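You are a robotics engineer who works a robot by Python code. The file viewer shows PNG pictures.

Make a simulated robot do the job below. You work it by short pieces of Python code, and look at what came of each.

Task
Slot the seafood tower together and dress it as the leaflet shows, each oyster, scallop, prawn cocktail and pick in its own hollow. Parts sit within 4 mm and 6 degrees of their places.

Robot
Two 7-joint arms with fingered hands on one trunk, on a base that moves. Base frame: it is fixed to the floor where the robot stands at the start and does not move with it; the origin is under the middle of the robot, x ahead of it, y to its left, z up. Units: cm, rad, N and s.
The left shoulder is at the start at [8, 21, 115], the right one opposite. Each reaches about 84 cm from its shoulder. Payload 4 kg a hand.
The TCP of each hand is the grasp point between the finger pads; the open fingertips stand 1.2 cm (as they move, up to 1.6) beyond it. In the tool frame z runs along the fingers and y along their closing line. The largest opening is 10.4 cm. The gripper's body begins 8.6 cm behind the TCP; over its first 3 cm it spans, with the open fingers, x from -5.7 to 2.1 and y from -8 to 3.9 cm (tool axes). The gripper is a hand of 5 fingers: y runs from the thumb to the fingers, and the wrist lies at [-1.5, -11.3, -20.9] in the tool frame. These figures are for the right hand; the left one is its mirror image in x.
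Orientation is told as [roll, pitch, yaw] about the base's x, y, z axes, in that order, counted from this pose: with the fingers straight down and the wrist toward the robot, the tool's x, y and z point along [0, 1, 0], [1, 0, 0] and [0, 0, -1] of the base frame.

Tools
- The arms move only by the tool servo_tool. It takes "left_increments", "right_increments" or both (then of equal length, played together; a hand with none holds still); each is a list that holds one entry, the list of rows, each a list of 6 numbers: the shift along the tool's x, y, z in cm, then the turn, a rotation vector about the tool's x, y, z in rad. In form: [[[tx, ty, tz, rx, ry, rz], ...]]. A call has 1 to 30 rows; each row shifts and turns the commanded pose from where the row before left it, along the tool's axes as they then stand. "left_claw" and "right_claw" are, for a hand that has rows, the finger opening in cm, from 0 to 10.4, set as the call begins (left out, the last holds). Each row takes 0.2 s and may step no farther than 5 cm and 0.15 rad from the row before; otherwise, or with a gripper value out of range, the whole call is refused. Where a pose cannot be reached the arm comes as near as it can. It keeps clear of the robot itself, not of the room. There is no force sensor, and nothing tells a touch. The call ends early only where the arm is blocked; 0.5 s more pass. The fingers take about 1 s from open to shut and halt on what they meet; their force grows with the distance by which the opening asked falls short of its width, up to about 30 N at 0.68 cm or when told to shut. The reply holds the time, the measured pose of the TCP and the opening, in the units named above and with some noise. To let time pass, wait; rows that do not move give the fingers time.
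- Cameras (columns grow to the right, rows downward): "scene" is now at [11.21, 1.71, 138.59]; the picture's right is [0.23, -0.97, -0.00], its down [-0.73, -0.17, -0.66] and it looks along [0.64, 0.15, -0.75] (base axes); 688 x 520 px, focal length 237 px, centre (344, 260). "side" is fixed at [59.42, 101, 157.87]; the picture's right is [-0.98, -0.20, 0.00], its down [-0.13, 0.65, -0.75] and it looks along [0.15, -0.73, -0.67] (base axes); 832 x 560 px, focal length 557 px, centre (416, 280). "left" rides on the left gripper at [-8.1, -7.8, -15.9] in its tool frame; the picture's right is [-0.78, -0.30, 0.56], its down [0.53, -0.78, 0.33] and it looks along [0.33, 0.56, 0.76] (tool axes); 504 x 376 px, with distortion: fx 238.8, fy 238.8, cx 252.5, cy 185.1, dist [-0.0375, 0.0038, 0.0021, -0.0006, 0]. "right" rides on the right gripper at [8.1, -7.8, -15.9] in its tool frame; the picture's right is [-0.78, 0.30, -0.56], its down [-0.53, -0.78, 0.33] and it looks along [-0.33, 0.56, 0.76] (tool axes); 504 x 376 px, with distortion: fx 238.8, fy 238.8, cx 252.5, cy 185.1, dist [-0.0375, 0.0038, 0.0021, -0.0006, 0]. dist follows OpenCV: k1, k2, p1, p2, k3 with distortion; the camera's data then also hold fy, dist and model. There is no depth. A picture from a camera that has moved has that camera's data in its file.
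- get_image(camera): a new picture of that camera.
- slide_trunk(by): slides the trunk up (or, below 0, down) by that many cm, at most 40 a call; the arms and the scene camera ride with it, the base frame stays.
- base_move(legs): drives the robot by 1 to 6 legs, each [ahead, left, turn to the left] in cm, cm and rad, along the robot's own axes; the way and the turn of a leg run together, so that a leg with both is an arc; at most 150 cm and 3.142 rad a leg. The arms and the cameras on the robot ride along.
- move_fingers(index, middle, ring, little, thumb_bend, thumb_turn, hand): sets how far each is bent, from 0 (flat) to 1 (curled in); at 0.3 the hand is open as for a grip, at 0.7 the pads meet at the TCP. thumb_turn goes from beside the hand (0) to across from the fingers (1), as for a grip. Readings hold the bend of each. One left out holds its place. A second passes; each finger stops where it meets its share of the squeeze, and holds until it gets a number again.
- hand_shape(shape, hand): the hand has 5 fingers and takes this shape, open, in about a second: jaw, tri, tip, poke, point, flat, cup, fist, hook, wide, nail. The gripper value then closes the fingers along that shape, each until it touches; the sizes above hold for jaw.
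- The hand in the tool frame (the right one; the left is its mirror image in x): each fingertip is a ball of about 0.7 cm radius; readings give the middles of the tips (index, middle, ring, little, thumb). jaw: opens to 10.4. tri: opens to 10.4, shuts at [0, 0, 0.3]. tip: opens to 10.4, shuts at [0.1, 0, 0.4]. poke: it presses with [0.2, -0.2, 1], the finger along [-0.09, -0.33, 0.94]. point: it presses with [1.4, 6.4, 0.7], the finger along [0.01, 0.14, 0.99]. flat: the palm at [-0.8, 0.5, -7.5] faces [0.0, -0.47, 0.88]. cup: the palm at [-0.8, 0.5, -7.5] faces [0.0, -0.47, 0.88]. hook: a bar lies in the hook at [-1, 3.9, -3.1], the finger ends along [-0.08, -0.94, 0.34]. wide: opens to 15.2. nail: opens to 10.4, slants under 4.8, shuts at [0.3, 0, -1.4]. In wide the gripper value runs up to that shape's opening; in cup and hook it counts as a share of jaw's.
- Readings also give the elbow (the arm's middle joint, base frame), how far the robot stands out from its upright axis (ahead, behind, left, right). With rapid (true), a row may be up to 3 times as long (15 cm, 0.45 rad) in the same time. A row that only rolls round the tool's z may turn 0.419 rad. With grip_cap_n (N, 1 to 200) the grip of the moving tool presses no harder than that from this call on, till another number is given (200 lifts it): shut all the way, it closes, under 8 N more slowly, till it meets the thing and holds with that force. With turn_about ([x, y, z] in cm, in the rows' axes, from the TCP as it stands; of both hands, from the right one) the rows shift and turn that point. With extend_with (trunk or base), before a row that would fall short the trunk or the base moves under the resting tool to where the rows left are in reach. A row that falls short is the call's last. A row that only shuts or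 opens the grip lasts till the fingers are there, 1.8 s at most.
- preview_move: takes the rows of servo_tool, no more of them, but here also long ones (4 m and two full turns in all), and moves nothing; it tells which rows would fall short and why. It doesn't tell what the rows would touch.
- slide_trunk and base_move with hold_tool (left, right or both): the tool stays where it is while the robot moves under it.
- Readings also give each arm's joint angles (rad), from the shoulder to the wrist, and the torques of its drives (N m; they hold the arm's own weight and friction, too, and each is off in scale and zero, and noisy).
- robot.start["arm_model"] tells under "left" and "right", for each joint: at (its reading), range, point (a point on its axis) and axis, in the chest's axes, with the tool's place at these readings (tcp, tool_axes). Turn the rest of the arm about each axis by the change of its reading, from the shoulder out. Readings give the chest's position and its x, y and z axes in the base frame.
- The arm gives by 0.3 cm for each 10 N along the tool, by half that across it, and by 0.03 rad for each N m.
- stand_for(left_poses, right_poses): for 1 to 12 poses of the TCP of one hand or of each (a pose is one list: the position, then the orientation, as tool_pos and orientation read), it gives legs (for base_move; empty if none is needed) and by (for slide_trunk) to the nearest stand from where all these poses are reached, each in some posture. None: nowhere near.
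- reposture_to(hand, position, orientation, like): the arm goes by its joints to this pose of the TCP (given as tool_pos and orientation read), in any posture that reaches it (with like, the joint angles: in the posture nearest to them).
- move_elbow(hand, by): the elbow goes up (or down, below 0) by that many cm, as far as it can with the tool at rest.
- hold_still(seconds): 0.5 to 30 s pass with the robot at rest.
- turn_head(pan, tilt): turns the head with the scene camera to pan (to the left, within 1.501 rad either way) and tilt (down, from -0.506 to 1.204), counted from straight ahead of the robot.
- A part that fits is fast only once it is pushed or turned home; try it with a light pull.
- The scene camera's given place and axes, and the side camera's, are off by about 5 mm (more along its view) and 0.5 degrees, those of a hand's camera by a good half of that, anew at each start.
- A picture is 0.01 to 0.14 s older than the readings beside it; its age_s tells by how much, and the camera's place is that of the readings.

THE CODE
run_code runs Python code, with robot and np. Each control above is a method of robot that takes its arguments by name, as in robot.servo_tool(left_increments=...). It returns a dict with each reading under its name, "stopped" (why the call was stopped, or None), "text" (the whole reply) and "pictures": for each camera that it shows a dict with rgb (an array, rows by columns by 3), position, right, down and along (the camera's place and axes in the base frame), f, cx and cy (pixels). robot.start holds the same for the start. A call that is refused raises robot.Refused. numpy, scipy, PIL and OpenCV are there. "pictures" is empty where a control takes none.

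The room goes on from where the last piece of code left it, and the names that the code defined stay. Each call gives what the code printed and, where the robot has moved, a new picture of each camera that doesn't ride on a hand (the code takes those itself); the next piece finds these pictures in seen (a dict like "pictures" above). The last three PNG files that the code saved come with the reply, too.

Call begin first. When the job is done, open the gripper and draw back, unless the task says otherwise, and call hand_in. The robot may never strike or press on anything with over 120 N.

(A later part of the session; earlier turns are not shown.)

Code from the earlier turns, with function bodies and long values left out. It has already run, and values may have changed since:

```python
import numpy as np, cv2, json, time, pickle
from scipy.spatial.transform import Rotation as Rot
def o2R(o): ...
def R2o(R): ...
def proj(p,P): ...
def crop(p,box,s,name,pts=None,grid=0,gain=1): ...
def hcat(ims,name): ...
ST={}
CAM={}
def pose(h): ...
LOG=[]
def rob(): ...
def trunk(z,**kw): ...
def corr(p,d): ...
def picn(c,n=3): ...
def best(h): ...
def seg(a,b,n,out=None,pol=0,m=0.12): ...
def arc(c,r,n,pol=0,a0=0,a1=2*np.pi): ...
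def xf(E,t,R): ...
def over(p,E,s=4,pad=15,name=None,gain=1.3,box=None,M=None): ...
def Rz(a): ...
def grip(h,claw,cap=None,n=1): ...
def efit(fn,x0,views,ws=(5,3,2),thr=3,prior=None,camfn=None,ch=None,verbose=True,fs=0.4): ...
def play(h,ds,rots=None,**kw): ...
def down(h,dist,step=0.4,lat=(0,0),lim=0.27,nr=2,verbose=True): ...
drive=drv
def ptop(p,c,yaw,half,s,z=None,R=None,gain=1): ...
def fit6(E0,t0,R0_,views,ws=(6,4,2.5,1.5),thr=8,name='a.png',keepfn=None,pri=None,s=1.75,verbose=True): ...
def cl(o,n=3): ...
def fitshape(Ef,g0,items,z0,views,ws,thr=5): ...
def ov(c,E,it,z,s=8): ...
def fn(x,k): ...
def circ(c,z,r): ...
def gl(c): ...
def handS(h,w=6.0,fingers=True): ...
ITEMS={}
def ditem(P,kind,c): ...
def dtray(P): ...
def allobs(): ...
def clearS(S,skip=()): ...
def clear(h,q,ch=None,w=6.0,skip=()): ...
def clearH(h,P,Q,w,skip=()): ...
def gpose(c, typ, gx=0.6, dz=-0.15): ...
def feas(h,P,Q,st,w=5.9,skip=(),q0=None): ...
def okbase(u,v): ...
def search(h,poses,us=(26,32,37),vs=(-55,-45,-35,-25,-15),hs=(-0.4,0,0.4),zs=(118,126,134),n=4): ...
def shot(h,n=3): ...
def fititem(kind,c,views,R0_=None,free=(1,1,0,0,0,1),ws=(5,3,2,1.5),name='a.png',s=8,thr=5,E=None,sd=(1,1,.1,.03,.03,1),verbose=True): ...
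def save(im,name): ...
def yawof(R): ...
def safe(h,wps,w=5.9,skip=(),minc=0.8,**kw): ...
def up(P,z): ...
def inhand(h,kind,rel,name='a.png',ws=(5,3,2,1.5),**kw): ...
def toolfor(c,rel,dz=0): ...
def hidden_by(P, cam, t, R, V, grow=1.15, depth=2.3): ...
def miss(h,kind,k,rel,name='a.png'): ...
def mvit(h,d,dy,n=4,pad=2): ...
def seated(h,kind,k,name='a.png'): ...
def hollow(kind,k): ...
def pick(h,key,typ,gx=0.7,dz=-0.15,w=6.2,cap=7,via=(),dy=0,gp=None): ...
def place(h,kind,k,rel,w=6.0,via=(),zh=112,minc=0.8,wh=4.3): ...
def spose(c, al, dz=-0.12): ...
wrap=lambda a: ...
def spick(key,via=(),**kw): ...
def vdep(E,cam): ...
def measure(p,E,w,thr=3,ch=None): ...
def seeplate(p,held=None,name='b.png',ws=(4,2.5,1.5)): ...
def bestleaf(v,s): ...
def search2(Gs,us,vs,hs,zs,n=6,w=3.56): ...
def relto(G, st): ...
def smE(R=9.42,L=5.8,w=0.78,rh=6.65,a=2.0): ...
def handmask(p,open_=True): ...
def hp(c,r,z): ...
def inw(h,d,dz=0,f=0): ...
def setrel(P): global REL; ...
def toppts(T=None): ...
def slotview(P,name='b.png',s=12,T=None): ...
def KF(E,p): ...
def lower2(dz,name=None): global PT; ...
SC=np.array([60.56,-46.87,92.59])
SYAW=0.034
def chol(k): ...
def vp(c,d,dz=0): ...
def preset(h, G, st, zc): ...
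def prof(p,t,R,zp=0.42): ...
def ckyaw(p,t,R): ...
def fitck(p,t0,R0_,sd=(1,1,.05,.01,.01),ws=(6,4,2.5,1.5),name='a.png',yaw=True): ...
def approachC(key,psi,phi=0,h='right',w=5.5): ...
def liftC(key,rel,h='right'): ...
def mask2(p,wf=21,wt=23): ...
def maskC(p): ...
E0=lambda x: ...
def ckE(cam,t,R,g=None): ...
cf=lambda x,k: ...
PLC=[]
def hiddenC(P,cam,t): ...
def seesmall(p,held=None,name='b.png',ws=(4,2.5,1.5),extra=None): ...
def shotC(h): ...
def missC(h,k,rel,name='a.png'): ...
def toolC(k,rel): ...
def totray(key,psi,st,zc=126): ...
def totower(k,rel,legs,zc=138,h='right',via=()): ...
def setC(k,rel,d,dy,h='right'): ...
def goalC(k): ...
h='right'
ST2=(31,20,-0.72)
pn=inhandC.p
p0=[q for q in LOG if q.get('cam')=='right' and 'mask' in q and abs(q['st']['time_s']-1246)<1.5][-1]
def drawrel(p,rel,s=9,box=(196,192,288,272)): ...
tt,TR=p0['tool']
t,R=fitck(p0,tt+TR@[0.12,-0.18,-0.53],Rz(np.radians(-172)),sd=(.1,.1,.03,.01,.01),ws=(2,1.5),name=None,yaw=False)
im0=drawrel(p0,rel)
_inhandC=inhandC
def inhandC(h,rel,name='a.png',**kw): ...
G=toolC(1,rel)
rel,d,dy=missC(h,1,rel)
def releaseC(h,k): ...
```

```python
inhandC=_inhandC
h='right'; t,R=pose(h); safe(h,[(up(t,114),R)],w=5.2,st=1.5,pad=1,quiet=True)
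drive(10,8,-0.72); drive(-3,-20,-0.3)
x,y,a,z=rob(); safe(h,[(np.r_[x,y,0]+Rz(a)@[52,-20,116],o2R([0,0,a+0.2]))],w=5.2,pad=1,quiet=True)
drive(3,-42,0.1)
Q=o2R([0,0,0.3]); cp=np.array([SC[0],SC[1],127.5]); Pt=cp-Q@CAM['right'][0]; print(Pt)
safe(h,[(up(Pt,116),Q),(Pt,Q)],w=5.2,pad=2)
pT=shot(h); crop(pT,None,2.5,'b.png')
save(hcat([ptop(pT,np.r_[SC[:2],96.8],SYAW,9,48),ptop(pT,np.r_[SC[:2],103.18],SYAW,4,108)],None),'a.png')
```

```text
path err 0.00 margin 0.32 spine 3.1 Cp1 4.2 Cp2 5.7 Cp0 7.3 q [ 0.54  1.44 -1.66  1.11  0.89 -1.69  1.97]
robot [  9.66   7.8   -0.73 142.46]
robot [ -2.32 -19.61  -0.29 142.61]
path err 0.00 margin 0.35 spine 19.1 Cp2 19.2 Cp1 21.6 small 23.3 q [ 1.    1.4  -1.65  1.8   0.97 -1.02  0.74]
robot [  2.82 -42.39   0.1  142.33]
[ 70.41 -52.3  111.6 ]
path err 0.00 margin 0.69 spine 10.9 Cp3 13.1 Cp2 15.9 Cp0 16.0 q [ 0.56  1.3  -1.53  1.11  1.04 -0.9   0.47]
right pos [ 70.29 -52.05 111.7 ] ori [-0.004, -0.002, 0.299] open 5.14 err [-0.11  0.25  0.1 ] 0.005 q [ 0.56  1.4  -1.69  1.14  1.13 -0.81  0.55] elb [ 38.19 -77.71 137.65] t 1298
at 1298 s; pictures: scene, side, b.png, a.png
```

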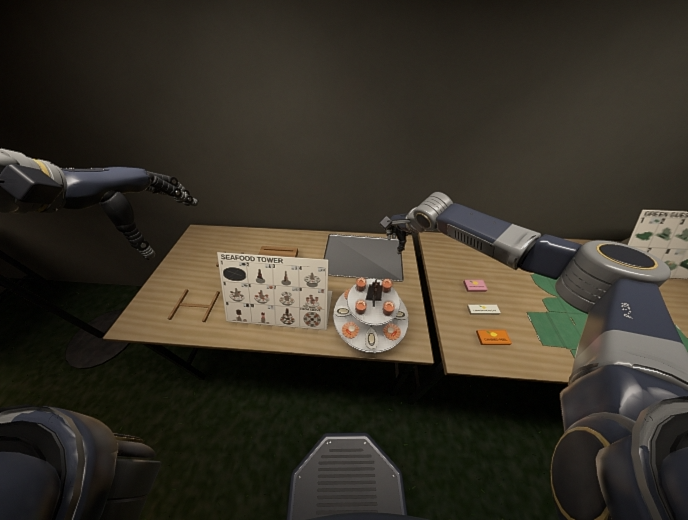

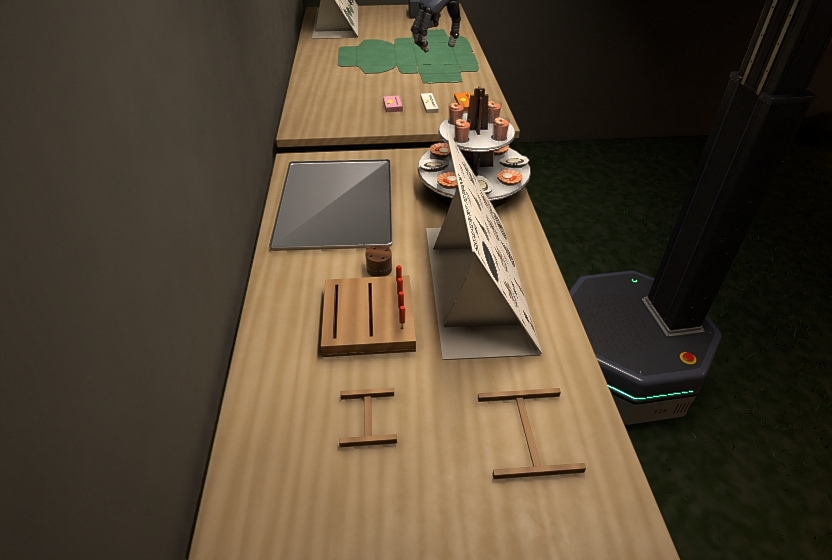

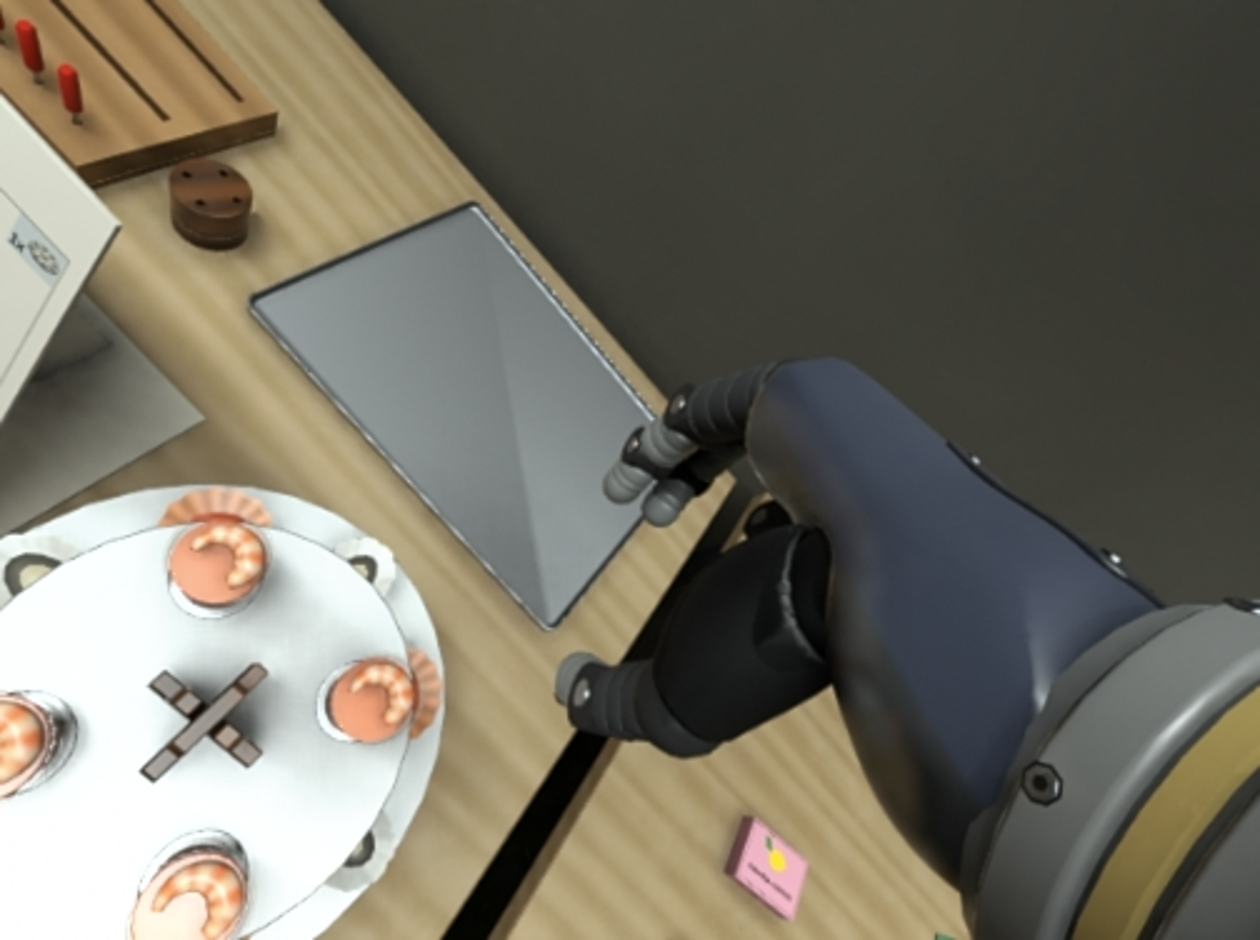

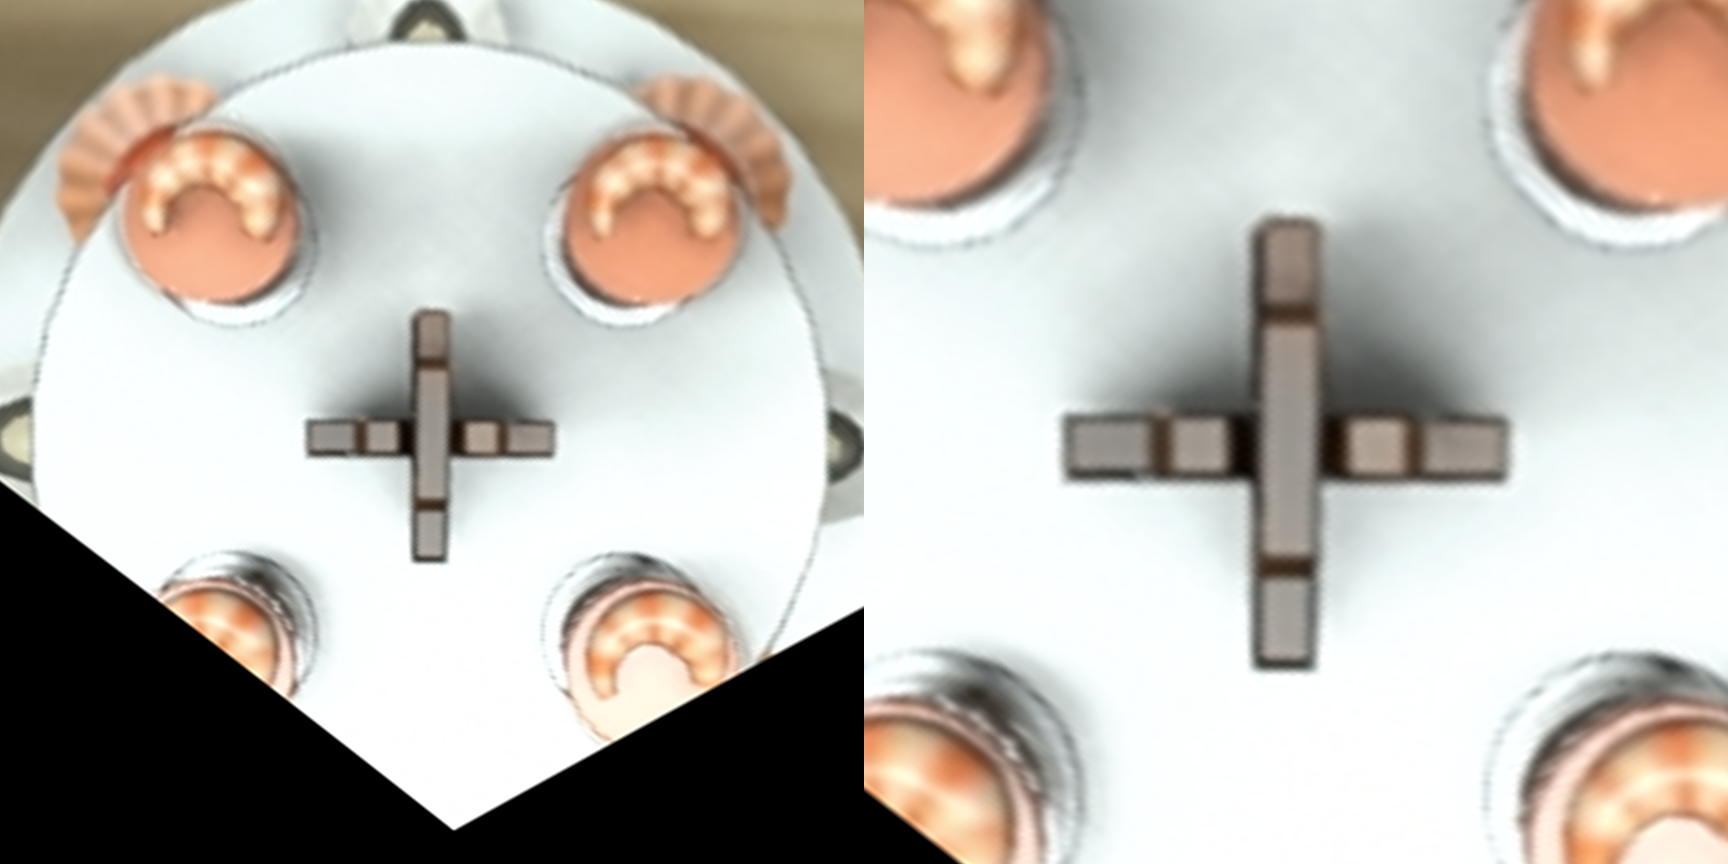

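```python
K=ITEMS['K']
for d in(45,60,75,90,105,120):
    print(d,cl(clearH('right',K[:3]-[0,0,1.2],o2R([0,0,np.radians(d)]),7.2,('K',)),4))
for d in(75,90,105):
    print(d); _=search('right',[vp(K,d,-1.2),vp(K,d,18)],us=(26,33,39),vs=(-36,-24,-10),hs=(0.3,0.7),zs=(126,132),n=3)
```

```text
45 leaf -1.3 rack 1.9 table 2.8 tray 4.8
60 leaf -0.9 rack 1.4 table 2.8 tray 4.2
75 leaf 0.3 rack 1.2 table 2.8 tray 3.8
90 rack 1.3 leaf 2.2 table 2.8 tray 3.7
105 rack 1.2 table 2.8 tray 3.8 leaf 4.7
120 rack 1.4 table 2.8 tray 4.2 leaf 7.5
75
  (26, -36, 0.7, 126) 8.0 | m 0.87 spine 5.1 [ 0.77  1.02 -1.69  0.94  1.53 -0.58 -0.56] | m 0.81 spine 12.7 [ 0.89  1.35 -1.56  1.32  1.5  -0.9  -0.23]
  (33, -36, 0.3, 126) 8.0 | m 0.75 leaf 6.0 [ 0.13  1.04 -1.64  0.79  1.52 -0.55 -0.47] | m 0.81 spine 13.8 [ 0.28  1.35 -1.53  1.19  1.44 -0.89 -0.13]
  (33, -36, 0.3, 132) 8.0 | m 0.48 leaf 5.0 [-0.01  0.93 -1.51  0.51  1.69 -0.5  -0.79] | m 0.91 leaf 16.9 [ 0.26  1.26 -1.59  1.12  1.41 -0.78 -0.18]
90
  (26, -36, 0.7, 132) 8.0 | m 0.46 leaf 5.3 [ 0.54  0.9  -1.39  0.5   1.79 -0.75 -1.31] | m 0.94 spine 15.2 [ 0.82  1.23 -1.54  1.11  1.67 -0.93 -0.74]
  (26, -24, 0.7, 132) 8.0 | m 0.51 leaf 6.9 [ 0.93  1.07 -2.06  0.78 -0.75  0.64  1.6 ] | m 0.68 spine 13.5 [ 1.19  1.22 -1.61  1.31  1.74 -1.   -0.9 ]
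  (33, -36, 0.3, 126) 8.0 | m 0.58 spine 5.2 [ 0.06  1.02 -1.45  0.61  1.73 -0.74 -1.02] | m 0.83 spine 13.0 [ 0.24  1.33 -1.45  1.05  1.64 -0.99 -0.58]
105
  (33, -36, 0.7, 126) 8.0 | m 0.94 spine 7.0 [ 0.77  0.97 -1.61  0.97  1.7  -0.85 -1.16] | m 0.85 spine 13.0 [ 0.87  1.31 -1.51  1.35  1.74 -1.08 -0.78]
  (33, -36, 0.7, 132) 8.0 | m 0.70 spine 9.1 [ 0.66  0.85 -1.51  0.74  1.72 -0.82 -1.36] | m 0.95 spine 17.3 [ 0.86  1.21 -1.58  1.28  1.71 -0.99 -0.87]
  (33, -24, 0.3, 132) 8.0 | m 0.48 leaf 5.8 [ 0.26  0.89 -1.39  0.52  1.81 -0.97 -1.62] | m 0.88 spine 14.3 [ 0.53  1.2  -1.5   1.12  1.78 -1.13 -1.1 ]
at 1298 s; pictures: none, as the robot has not moved
```

```python
h='right'; STK=(34,-35,0.7)
t,R=pose(h); safe(h,[(up(t,116),R)],w=5.2,pad=1,quiet=True)
drive(3,-42,0.7)
Pn,Qn=preset(h,vp(up(K[:3],114),108),STK,rob()[3]); print(Pn)
safe(h,[(Pn,Qn)],w=7.2,pad=1,quiet=True,claw=7.2)
drive(20,-38,0.7); drive(*STK); trunk(132)
print(pose(h)[0],cl(clear('right',np.array(ST['right_joint angles']))),cl(clear('left',np.array(ST['left_joint angles']))))
safe(h,[vp(K+[6,2,0,0],108,12)],w=7.2,pad=2); Ka=shot(h)
safe(h,[vp(K,108,10),vp(K,108,3.0)],w=7.2,st=1.5,pad=2); Kb=shot(h)
ims=[]
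for p in(Ka,Kb):
    q=proj(p,K[:3]-[0,0,2])[0]; ims.append(crop(p,(q[0]-55,q[1]-55,q[0]+55,q[1]+55),7.5,None,gain=1.7,grid=10))
hcat(ims,'a.png'); hcat([crop(p,None,1.7,None) for p in(Ka,Kb)],'b.png')
```

```text
path err 0.00 margin 0.73 spine 12.4 Cp3 15.3 Cp2 17.8 Cp0 17.8 q [ 0.57  1.44 -1.58  1.16  1.15 -0.92  0.51]
robot [  2.92 -41.72   0.71 142.34]
[ 54.96 -21.34 114.  ]
path err 0.00 margin 0.72 leaf 13.7 Cp1 21.3 spine 22.0 Cp0 22.6 q [ 0.89  1.24 -1.43  1.38  1.67 -1.16 -0.82]
robot [ 20.29 -37.89   0.71 142.22]
robot [ 33.93 -34.82   0.71 142.18]
robot [ 33.62 -34.87   0.71 132.18]
[ 85.67 -14.31 103.81] leaf 12.1 spine 18.8 rack 20.0 leaf 34.4 Cp1 45.5 spine 48.1
path err 0.00 margin 0.81 rack 10.6 K 11.6 leaf 12.1 wall 13.9 q [ 0.69  1.08 -1.38  0.84  1.7  -1.09 -1.23]
right pos [ 92.15 -12.91  91.93] ori [-0.004, 0.003, 1.886] open 6.95 err [-0.05  0.11 -0.03] 0.005 q [ 0.71  1.13 -1.51  0.88  1.8  -1.03 -1.22] elb [ 80.36 -47.76 119.11] t 1311
path err 0.00 margin 0.90 K 2.3 rack 3.3 leaf 6.0 tray 6.8 q [ 0.79  0.85 -1.46  0.94  1.57 -0.94 -1.27]
right pos [ 86.15 -14.87  82.81] ori [0.001, -0.004, 1.886] open 6.95 err [-0.05  0.15 -0.15] 0.004 q [ 0.8   0.92 -1.61  0.96  1.71 -0.87 -1.26] elb [ 76.96 -50.1  114.09] t 1314
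at 1314 s; pictures: scene, side, a.png, b.png
```

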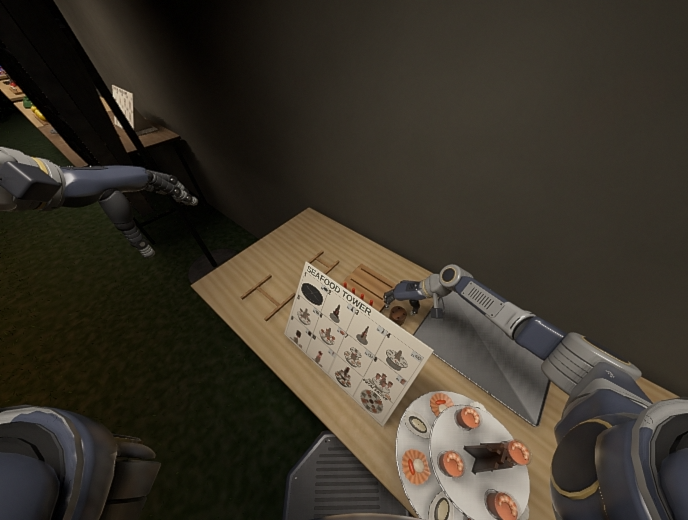

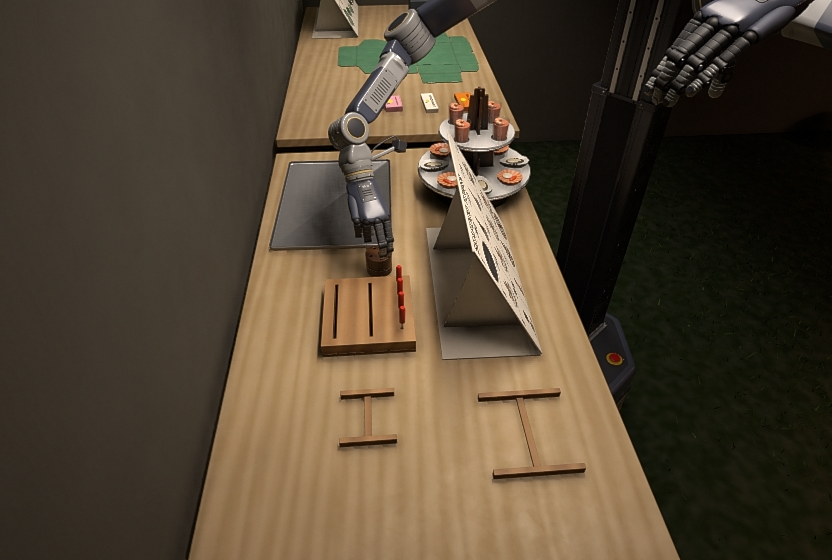

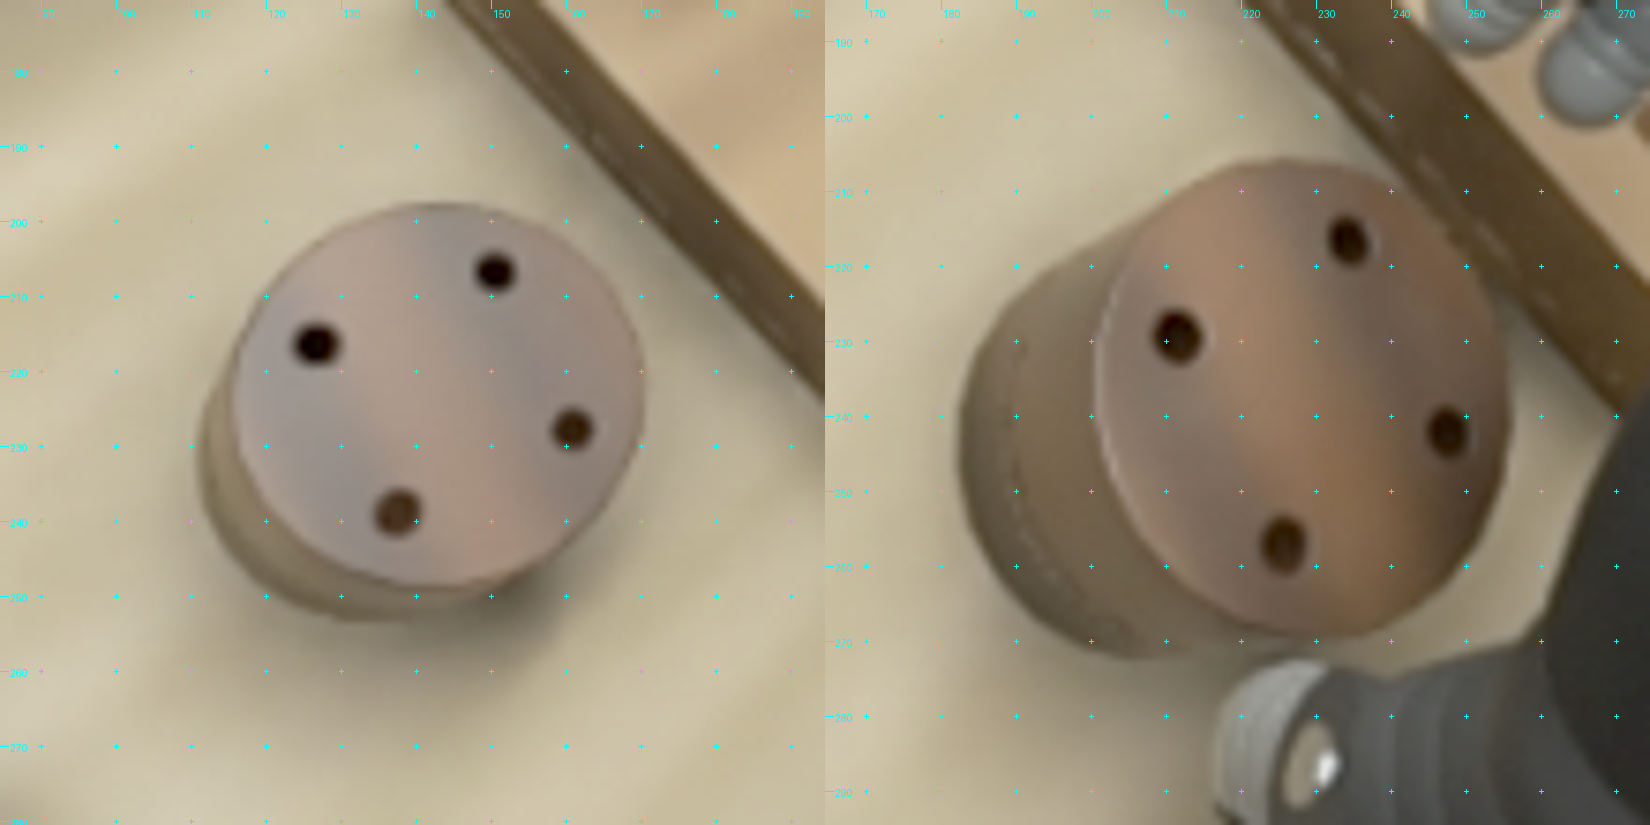

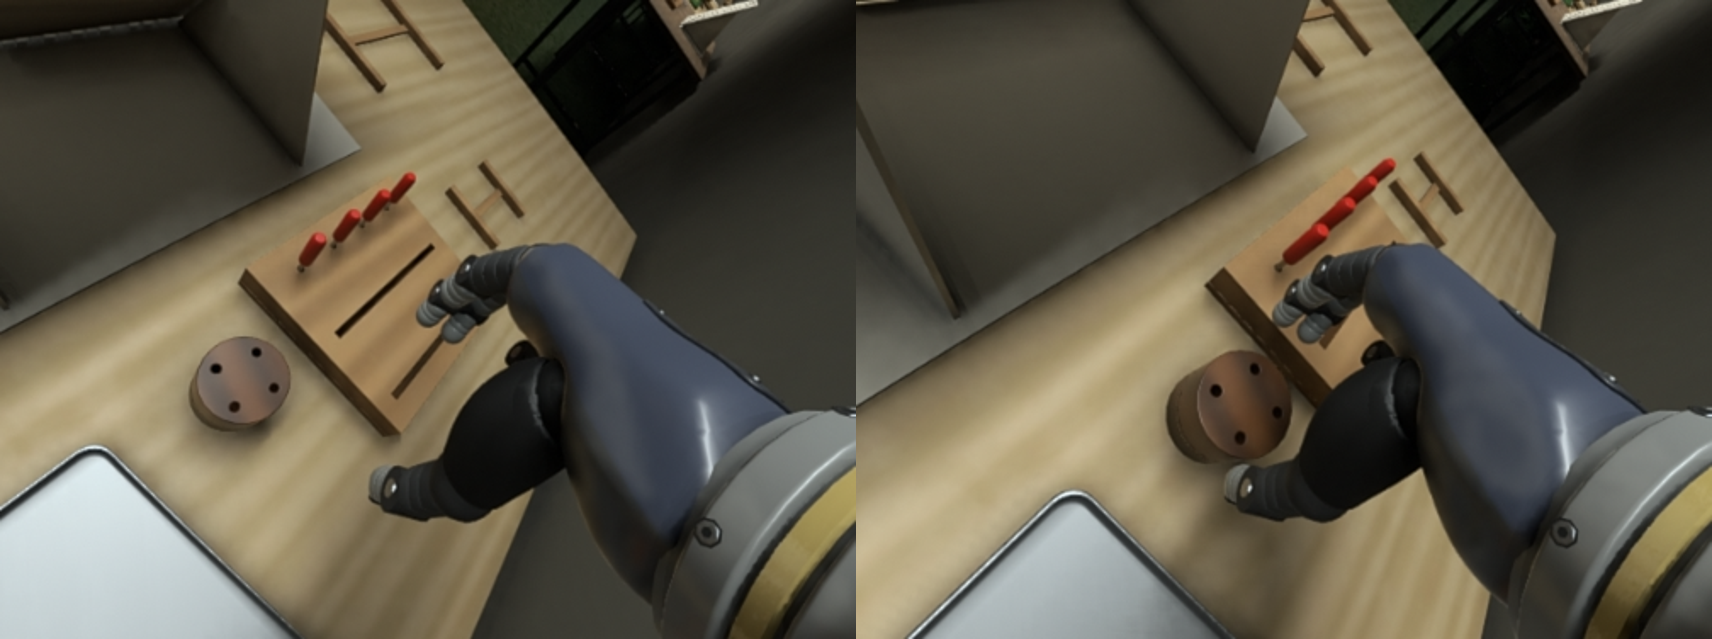

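```python
KG=np.array([2.87,5.05,1.9,0.31])
def capE(cam,t,R,g=None,body=True):
    Rr,H,rh,a_=KG if g is None else g; c=R.T@(np.array(cam)-t); a=np.arctan2(c[1],c[0])
    E=[arc([0,0,0],Rr,48,0)]+[arc([rh*np.cos(b),rh*np.sin(b),0],a_,10,1) for b in np.pi/4+np.arange(4)*np.pi/2]
    if body:
        s_=np.arccos(min(0.99,Rr/np.hypot(c[0],c[1]))); E.append(arc([0,0,-H],Rr,22,0,a-s_,a+s_))
        if np.hypot(c[0],c[1])>0.4*c[2]:
            for s in(1,-1):
                o=np.array([np.cos(a+s*s_),np.sin(a+s*s_),0]); E.append(seg(o*Rr,o*Rr-[0,0,H],6,o,0,.2))
    return np.vstack(E)
Vs=[Ka,Kb]; t0_=K[:3].copy(); R0k=Rz(K[3]); sig=np.tile([.03]*3+[.0007]*3,2); cf=lambda x,k:corr(Vs[k],x[8+6*k:14+6*k])
x=efit(lambda x,k:xf(capE(Vs[k]['position'],t0_,R0k,x[4:8]),x[:3],Rz(x[3])),np.r_[K,KG,np.zeros(12)],Vs,ws=(3,2,1.5),thr=3,camfn=cf,prior=lambda x:np.r_[x[8:]/sig*0.6,(x[2]-x[5]-74.87)*3])
print(np.round(x[:8],3).tolist(),x[8:]/sig); KG=x[4:8].copy(); K=x[:4].copy(); ITEMS['K']=K
save(hcat([over(cf(x,k),xf(capE(Vs[k]['position'],K[:3],Rz(K[3])),K[:3],Rz(K[3])),9,pad=8,gain=1.6) for k in range(2)],None),'a.png')
```

```text
fit n [110, 119] mad [0.16 0.12]
[86.204, -14.862, 79.758, -0.3, 2.908, 4.752, 1.928, 0.311] [ 0.36  0.7   0.3  -0.29  0.4  -0.19 -0.42 -0.67 -0.21  0.34 -0.26  0.12]
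at 1314 s; pictures: a.png
```

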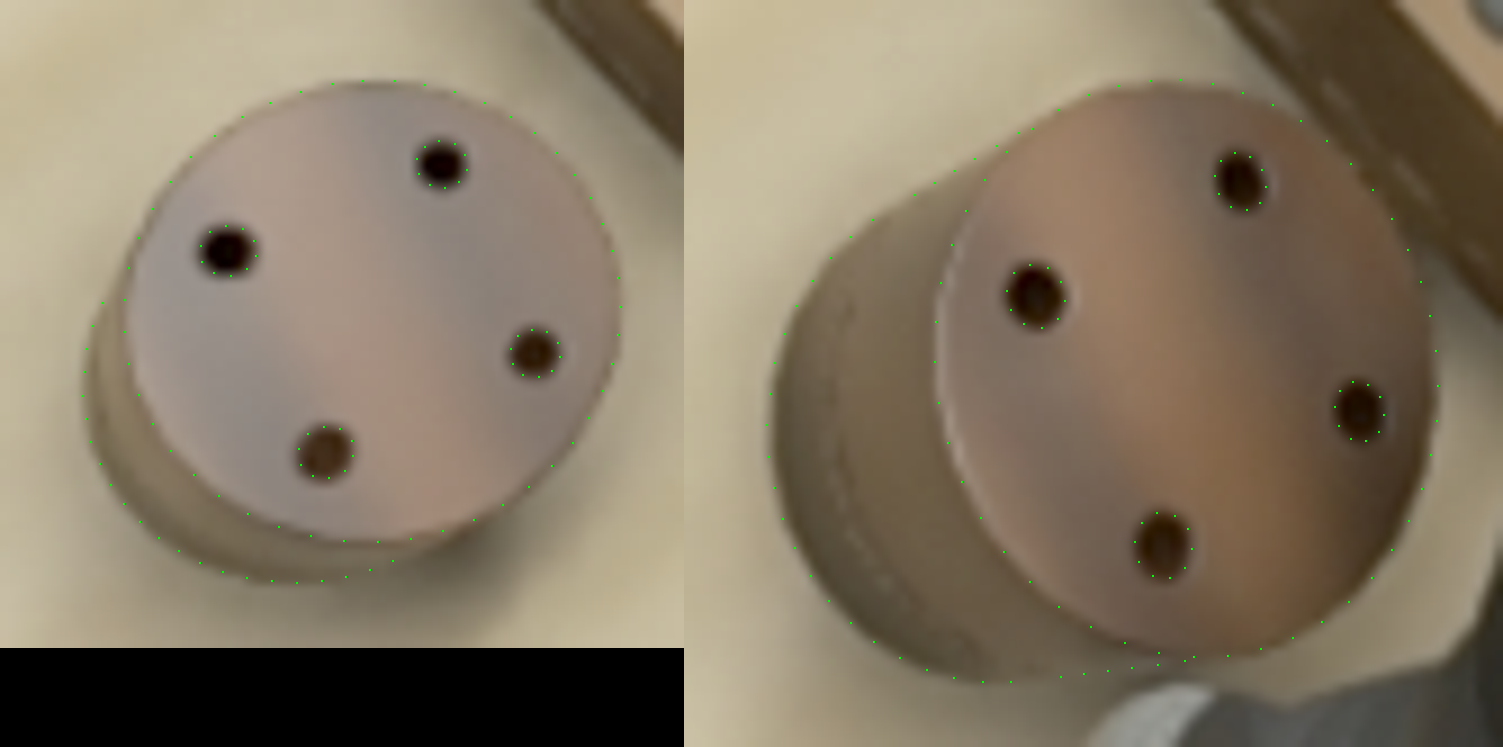

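```python
def fitcap(p,t0,R0_,sd=(1,1,.05,.01,.01,.2),ws=(4,2.5,1.5),name='a.png',body=True,keep=None,views=None):
    t,R=np.array(t0,float),R0_; V=[p] if views is None else views; Es=[capE(q['position'],t,R,body=body) for q in V]
    if keep: Es=[E[keep(xf(E,t,R),q)] for E,q in zip(Es,V)]
    S=lambda x:(t+x[:3],Rot.from_rotvec(x[3:6]).as_matrix()@R); pr=0.3/np.array(sd)
    x=efit(lambda x,k:xf(Es[k],*S(x)),np.zeros(6),V,ws=ws,thr=3,prior=lambda x:x*pr,verbose=False); t1,R1=S(x); r=np.concatenate(efit.r)
    fitcap.ok=len(r)>40 and np.median(np.abs(r))<0.35
    print('cap',t1,'moved',t1-t,'yaw %.3f'%yawof(R1),'tilt',np.round(R1[:2,2],3).tolist(),'n',len(r),'mad %.2f'%np.median(np.abs(r)))
    fitcap.im=over(V[0],xf(Es[0],t1,R1),7,pad=18,gain=1.6)
    if name: save(fitcap.im,name)
    return t1,R1
tt,TR=best(h); d=K[:3]-tt; mvit(h,[d[0],d[1],81.2-tt[2]],0,n=3)
p=shot(h); t,R=fitcap(p,K[:3],Rz(K[3]),sd=(1,1,.15,.005,.005,.2),name=None); tt,TR=p['tool']; d=t-tt; print('to go',d); Kc=p
assert np.linalg.norm(d[:2])<0.3 and fitcap.ok
assert down(h,-d[2]+1.2,step=0.65,lat=d[:2])
p=shot(h); Kd=p; t,R=fitcap(p,t,R,sd=(1,1,.15,.005,.005,.2)); tt,TR=p['tool']; rel=((t-tt)@TR,TR.T@R); print('in tool',rel[0])
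```

```text
cap [ 86.27 -14.94  79.72] moved [ 0.07 -0.07 -0.04] yaw -0.299 tilt [-0.001, -0.0] n 119 mad 0.11
to go [ 0.    0.07 -1.6 ]
down to 78.50 [-0.   -0.07 -0.11 -0.08 -0.02] [-0.18 -0.37 -0.24 -0.32  0.01  0.01 -0.08]
cap [ 86.23 -14.87  79.74] moved [-0.04  0.06  0.02] yaw -0.301 tilt [-0.001, 0.001] n 75 mad 0.12
in tool [ 0.06 -0.11 -1.24]
at 1319 s; pictures: scene, side, a.png
```

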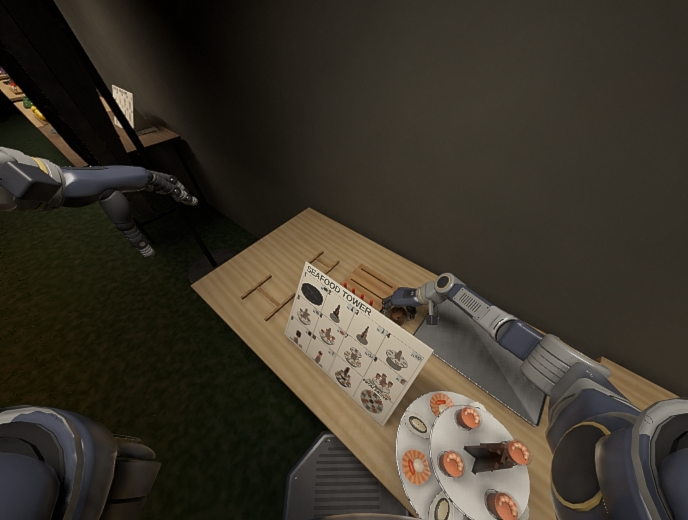

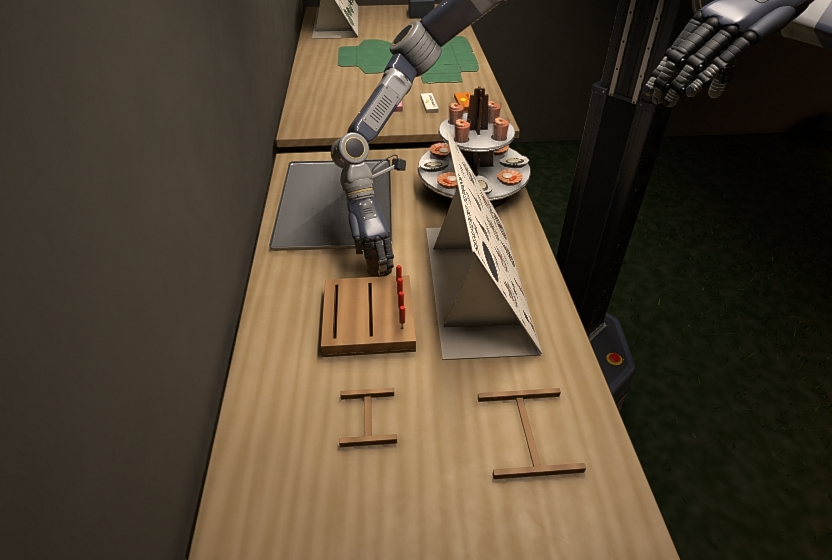

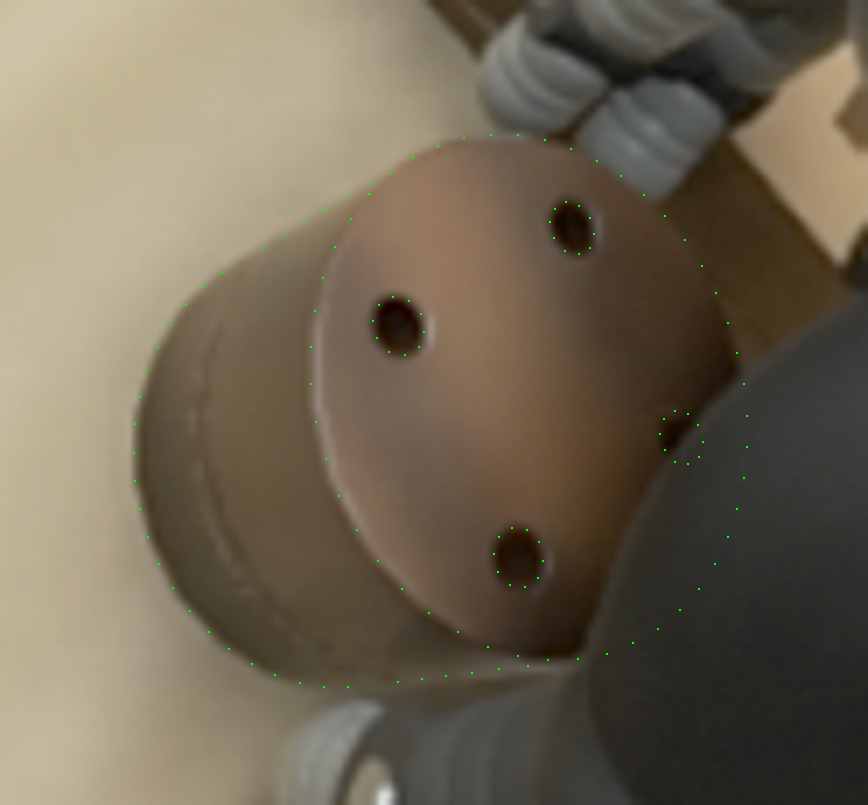

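```python
def maskK(p):
    m=mask2(p,1,26); poly=np.array([[300,195],[270,212],[255,232],[250,262],[300,262]]); cv2.fillPoly(m,[poly],0); return m
def inhandK(h,rel,name='a.png',ws=(4,2.5,1.5),sd=(1,1,.08,.03,.03,.2)):
    p=picn(h,3); p['mask']=maskK(p); tt,TR=p['tool']; t,R=fitcap(p,tt+TR@rel[0],TR@rel[1],sd=sd,name=name,ws=ws)
    rel=((t-tt)@TR,TR.T@R); print('  in tool',rel[0],'open',ST[h+'_opening']); inhandK.p=p; inhandK.w=(t,R); return rel
grip(h,0,10,2); rel=inhandK(h,rel,name=None,ws=(6,4,2.5,1.5)); im=fitcap.im
play(h,[[0,0,0.3]]*3+[[0,0,0.8]]*8+[[0,0,0]]*2); rel=inhandK(h,rel,name=None); save(hcat([im,fitcap.im],None),'a.png'); ITEMS.pop('K')
crop(inhandK.p,None,2,'b.png')
```

```text
right open 5.16 tips [[0.88, 3.2, 0.42], [-0.74, 3.13, 0.37], [-2.48, -0.66, -5.78], [-3.63, -0.78, -6.5], [0.01, -3.61, 0.27]] bend [0.51, 0.51, 0.97, 0.98, 0.5, 1.0]
cap [ 86.18 -14.91  79.76] moved [-0.07 -0.01  0.04] yaw -0.304 tilt [-0.001, -0.002] n 77 mad 0.13
  in tool [ 0.13 -0.1  -1.27] open 5.16
cap [ 86.22 -15.01  87.05] moved [ 0.02 -0.05 -0.01] yaw -0.316 tilt [0.003, -0.008] n 78 mad 0.13
  in tool [ 0.13 -0.16 -1.27] open 5.08
at 1323 s; pictures: scene, side, a.png, b.png
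```

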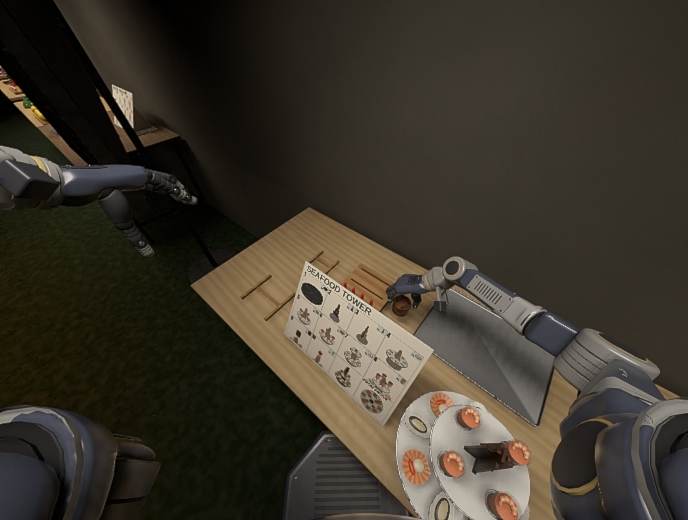

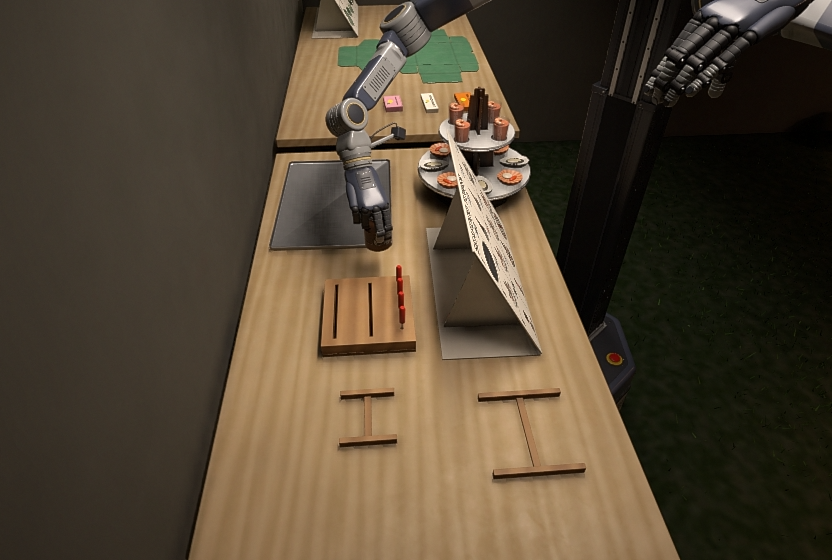

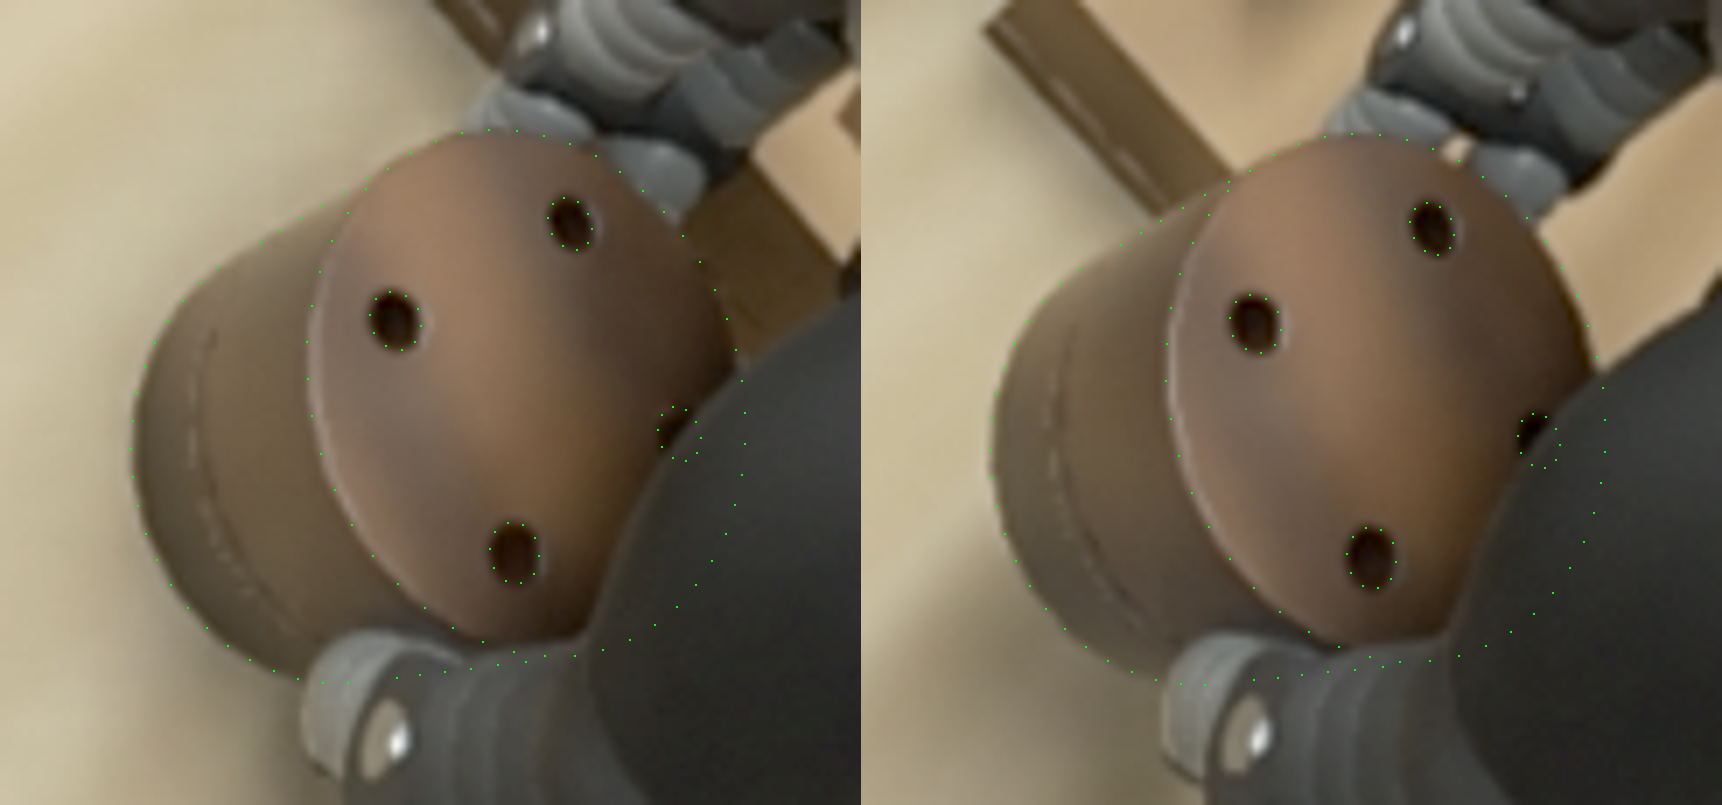

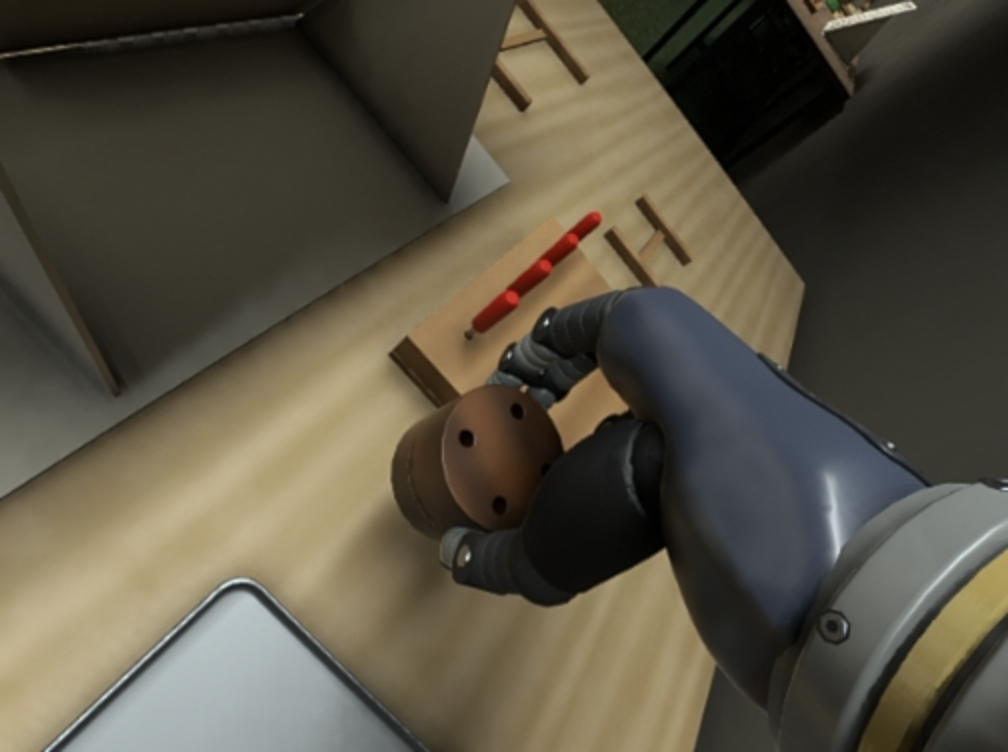

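```python
pT['mask']=mask2(pT,26,28); ptT,pRT=seesmall(pT,name=None)
def topE():
    E=[]
    for k in range(4):
        e=np.vstack([seg([1.35,.275,-1.62],[2.15,.275,-1.62],4,[0,1,0],1,.05),seg([1.35,-.275,-1.62],[2.15,-.275,-1.62],4,[0,-1,0],1,.05),seg([2.2,-.275,-1.62],[2.2,.275,-1.62],2,[1,0,0],1,.3),
                     seg([.45,.275,0],[1.1,.275,0],3,[0,1,0],1,.05),seg([.45,-.275,0],[1.1,-.275,0],3,[0,-1,0],1,.05)]); E.append(xf(e,0,Rz(k*np.pi/2)))
    return np.vstack(E)
cT=fit6.cams[0]; cT['mask']=pT['mask']
xx=efit(lambda x,k:xf(topE(),np.r_[x[:2],103.18],Rz(x[2])),np.r_[SC[:2]+[-.1,.07],0.028],[cT],ws=(2,1.5),thr=8); print(xx,np.round(xx[2],3),'rel to tier',xx[:2]-ptT[:2],'yaw rel %.3f'%(xx[2]-yawof(pRT)))
TREL=np.r_[xx[:2]-ptT[:2],103.18-SC[2]]; TYAW=xx[2]-yawof(pRT)+SYAW
over(cT,xf(topE(),np.r_[xx[:2],103.18],Rz(xx[2])),12,name='b.png')
HK=4.9
def toolK(rel,psi0):
    c=np.r_[SC[:2]+TREL[:2],101.56+HK]; best_=None
    for k in range(4):
        psi=R2o(Rz(TYAW+k*np.pi/2)@rel[1].T)[2]
        if abs(wrap(psi-psi0))<np.pi/4+1e-3: Q=o2R([0,0,psi]); return c-Q@rel[0],Q
G=toolK(rel,0.63); print(G[0],np.degrees(R2o(G[1])),cl(clearH(h,*G,7.2),4))
t,R=pose(h); safe(h,[(up(t,104),R)],w=5.2,st=1.5,pad=1,quiet=True)
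trunk(143); print(pose(h)[0])
drive(16,-44,0.7); drive(12,-46,0.25)
safe(h,[(up(G[0],115),G[1])],w=5.2,st=2.0,sr=0.1,pad=2)
rel=inhandK(h,rel,name=None); crop(inhandK.p,None,2.5,'a.png')
```

```text
tier seen at [-0.16 -0.   -0.1 ] yaw 0.002 n 81 mad 0.22
fit n [54] mad [0.45]
[ 60.36 -46.76   0.03] 0.03 rel to tier [-0.04  0.12] yaw rel -0.006
[ 60.72 -46.76 105.19] [ 0.    0.   37.76] spine 2.8 Cp0 6.6 Cp2 6.7 Cp3 7.9
path err 0.00 margin 0.80 rack 6.7 leaf 8.4 tray 12.1 table 12.4 q [ 0.9   1.21 -1.38  1.37  1.64 -1.21 -0.82]
robot [ 33.73 -34.83   0.71 142.57]
[ 86.27 -14.84 114.78]
robot [ 15.69 -44.08   0.7  142.66]
robot [ 11.9  -46.18   0.25 142.67]
path err 0.00 margin 0.62 spine 10.9 Cp3 16.3 Cp0 16.4 Cp2 16.6 q [ 0.94  1.25 -1.63  1.95  0.86 -1.11  0.69]
right pos [ 60.69 -46.76 115.05] ori [0.001, 0.001, 0.659] open 5.06 err [-0.03 -0.    0.05] 0.001 q [ 0.93  1.34 -1.68  1.96  0.89 -1.06  0.76] elb [ 46.41 -84.3  135.91] t 1336
cap [ 60.45 -46.67 116.31] moved [0.   0.03 0.01] yaw -1.536 tilt [0.008, -0.009] n 76 mad 0.10
  in tool [ 0.15 -0.14 -1.27] open 5.06
at 1336 s; pictures: scene, side, b.png, a.png
```

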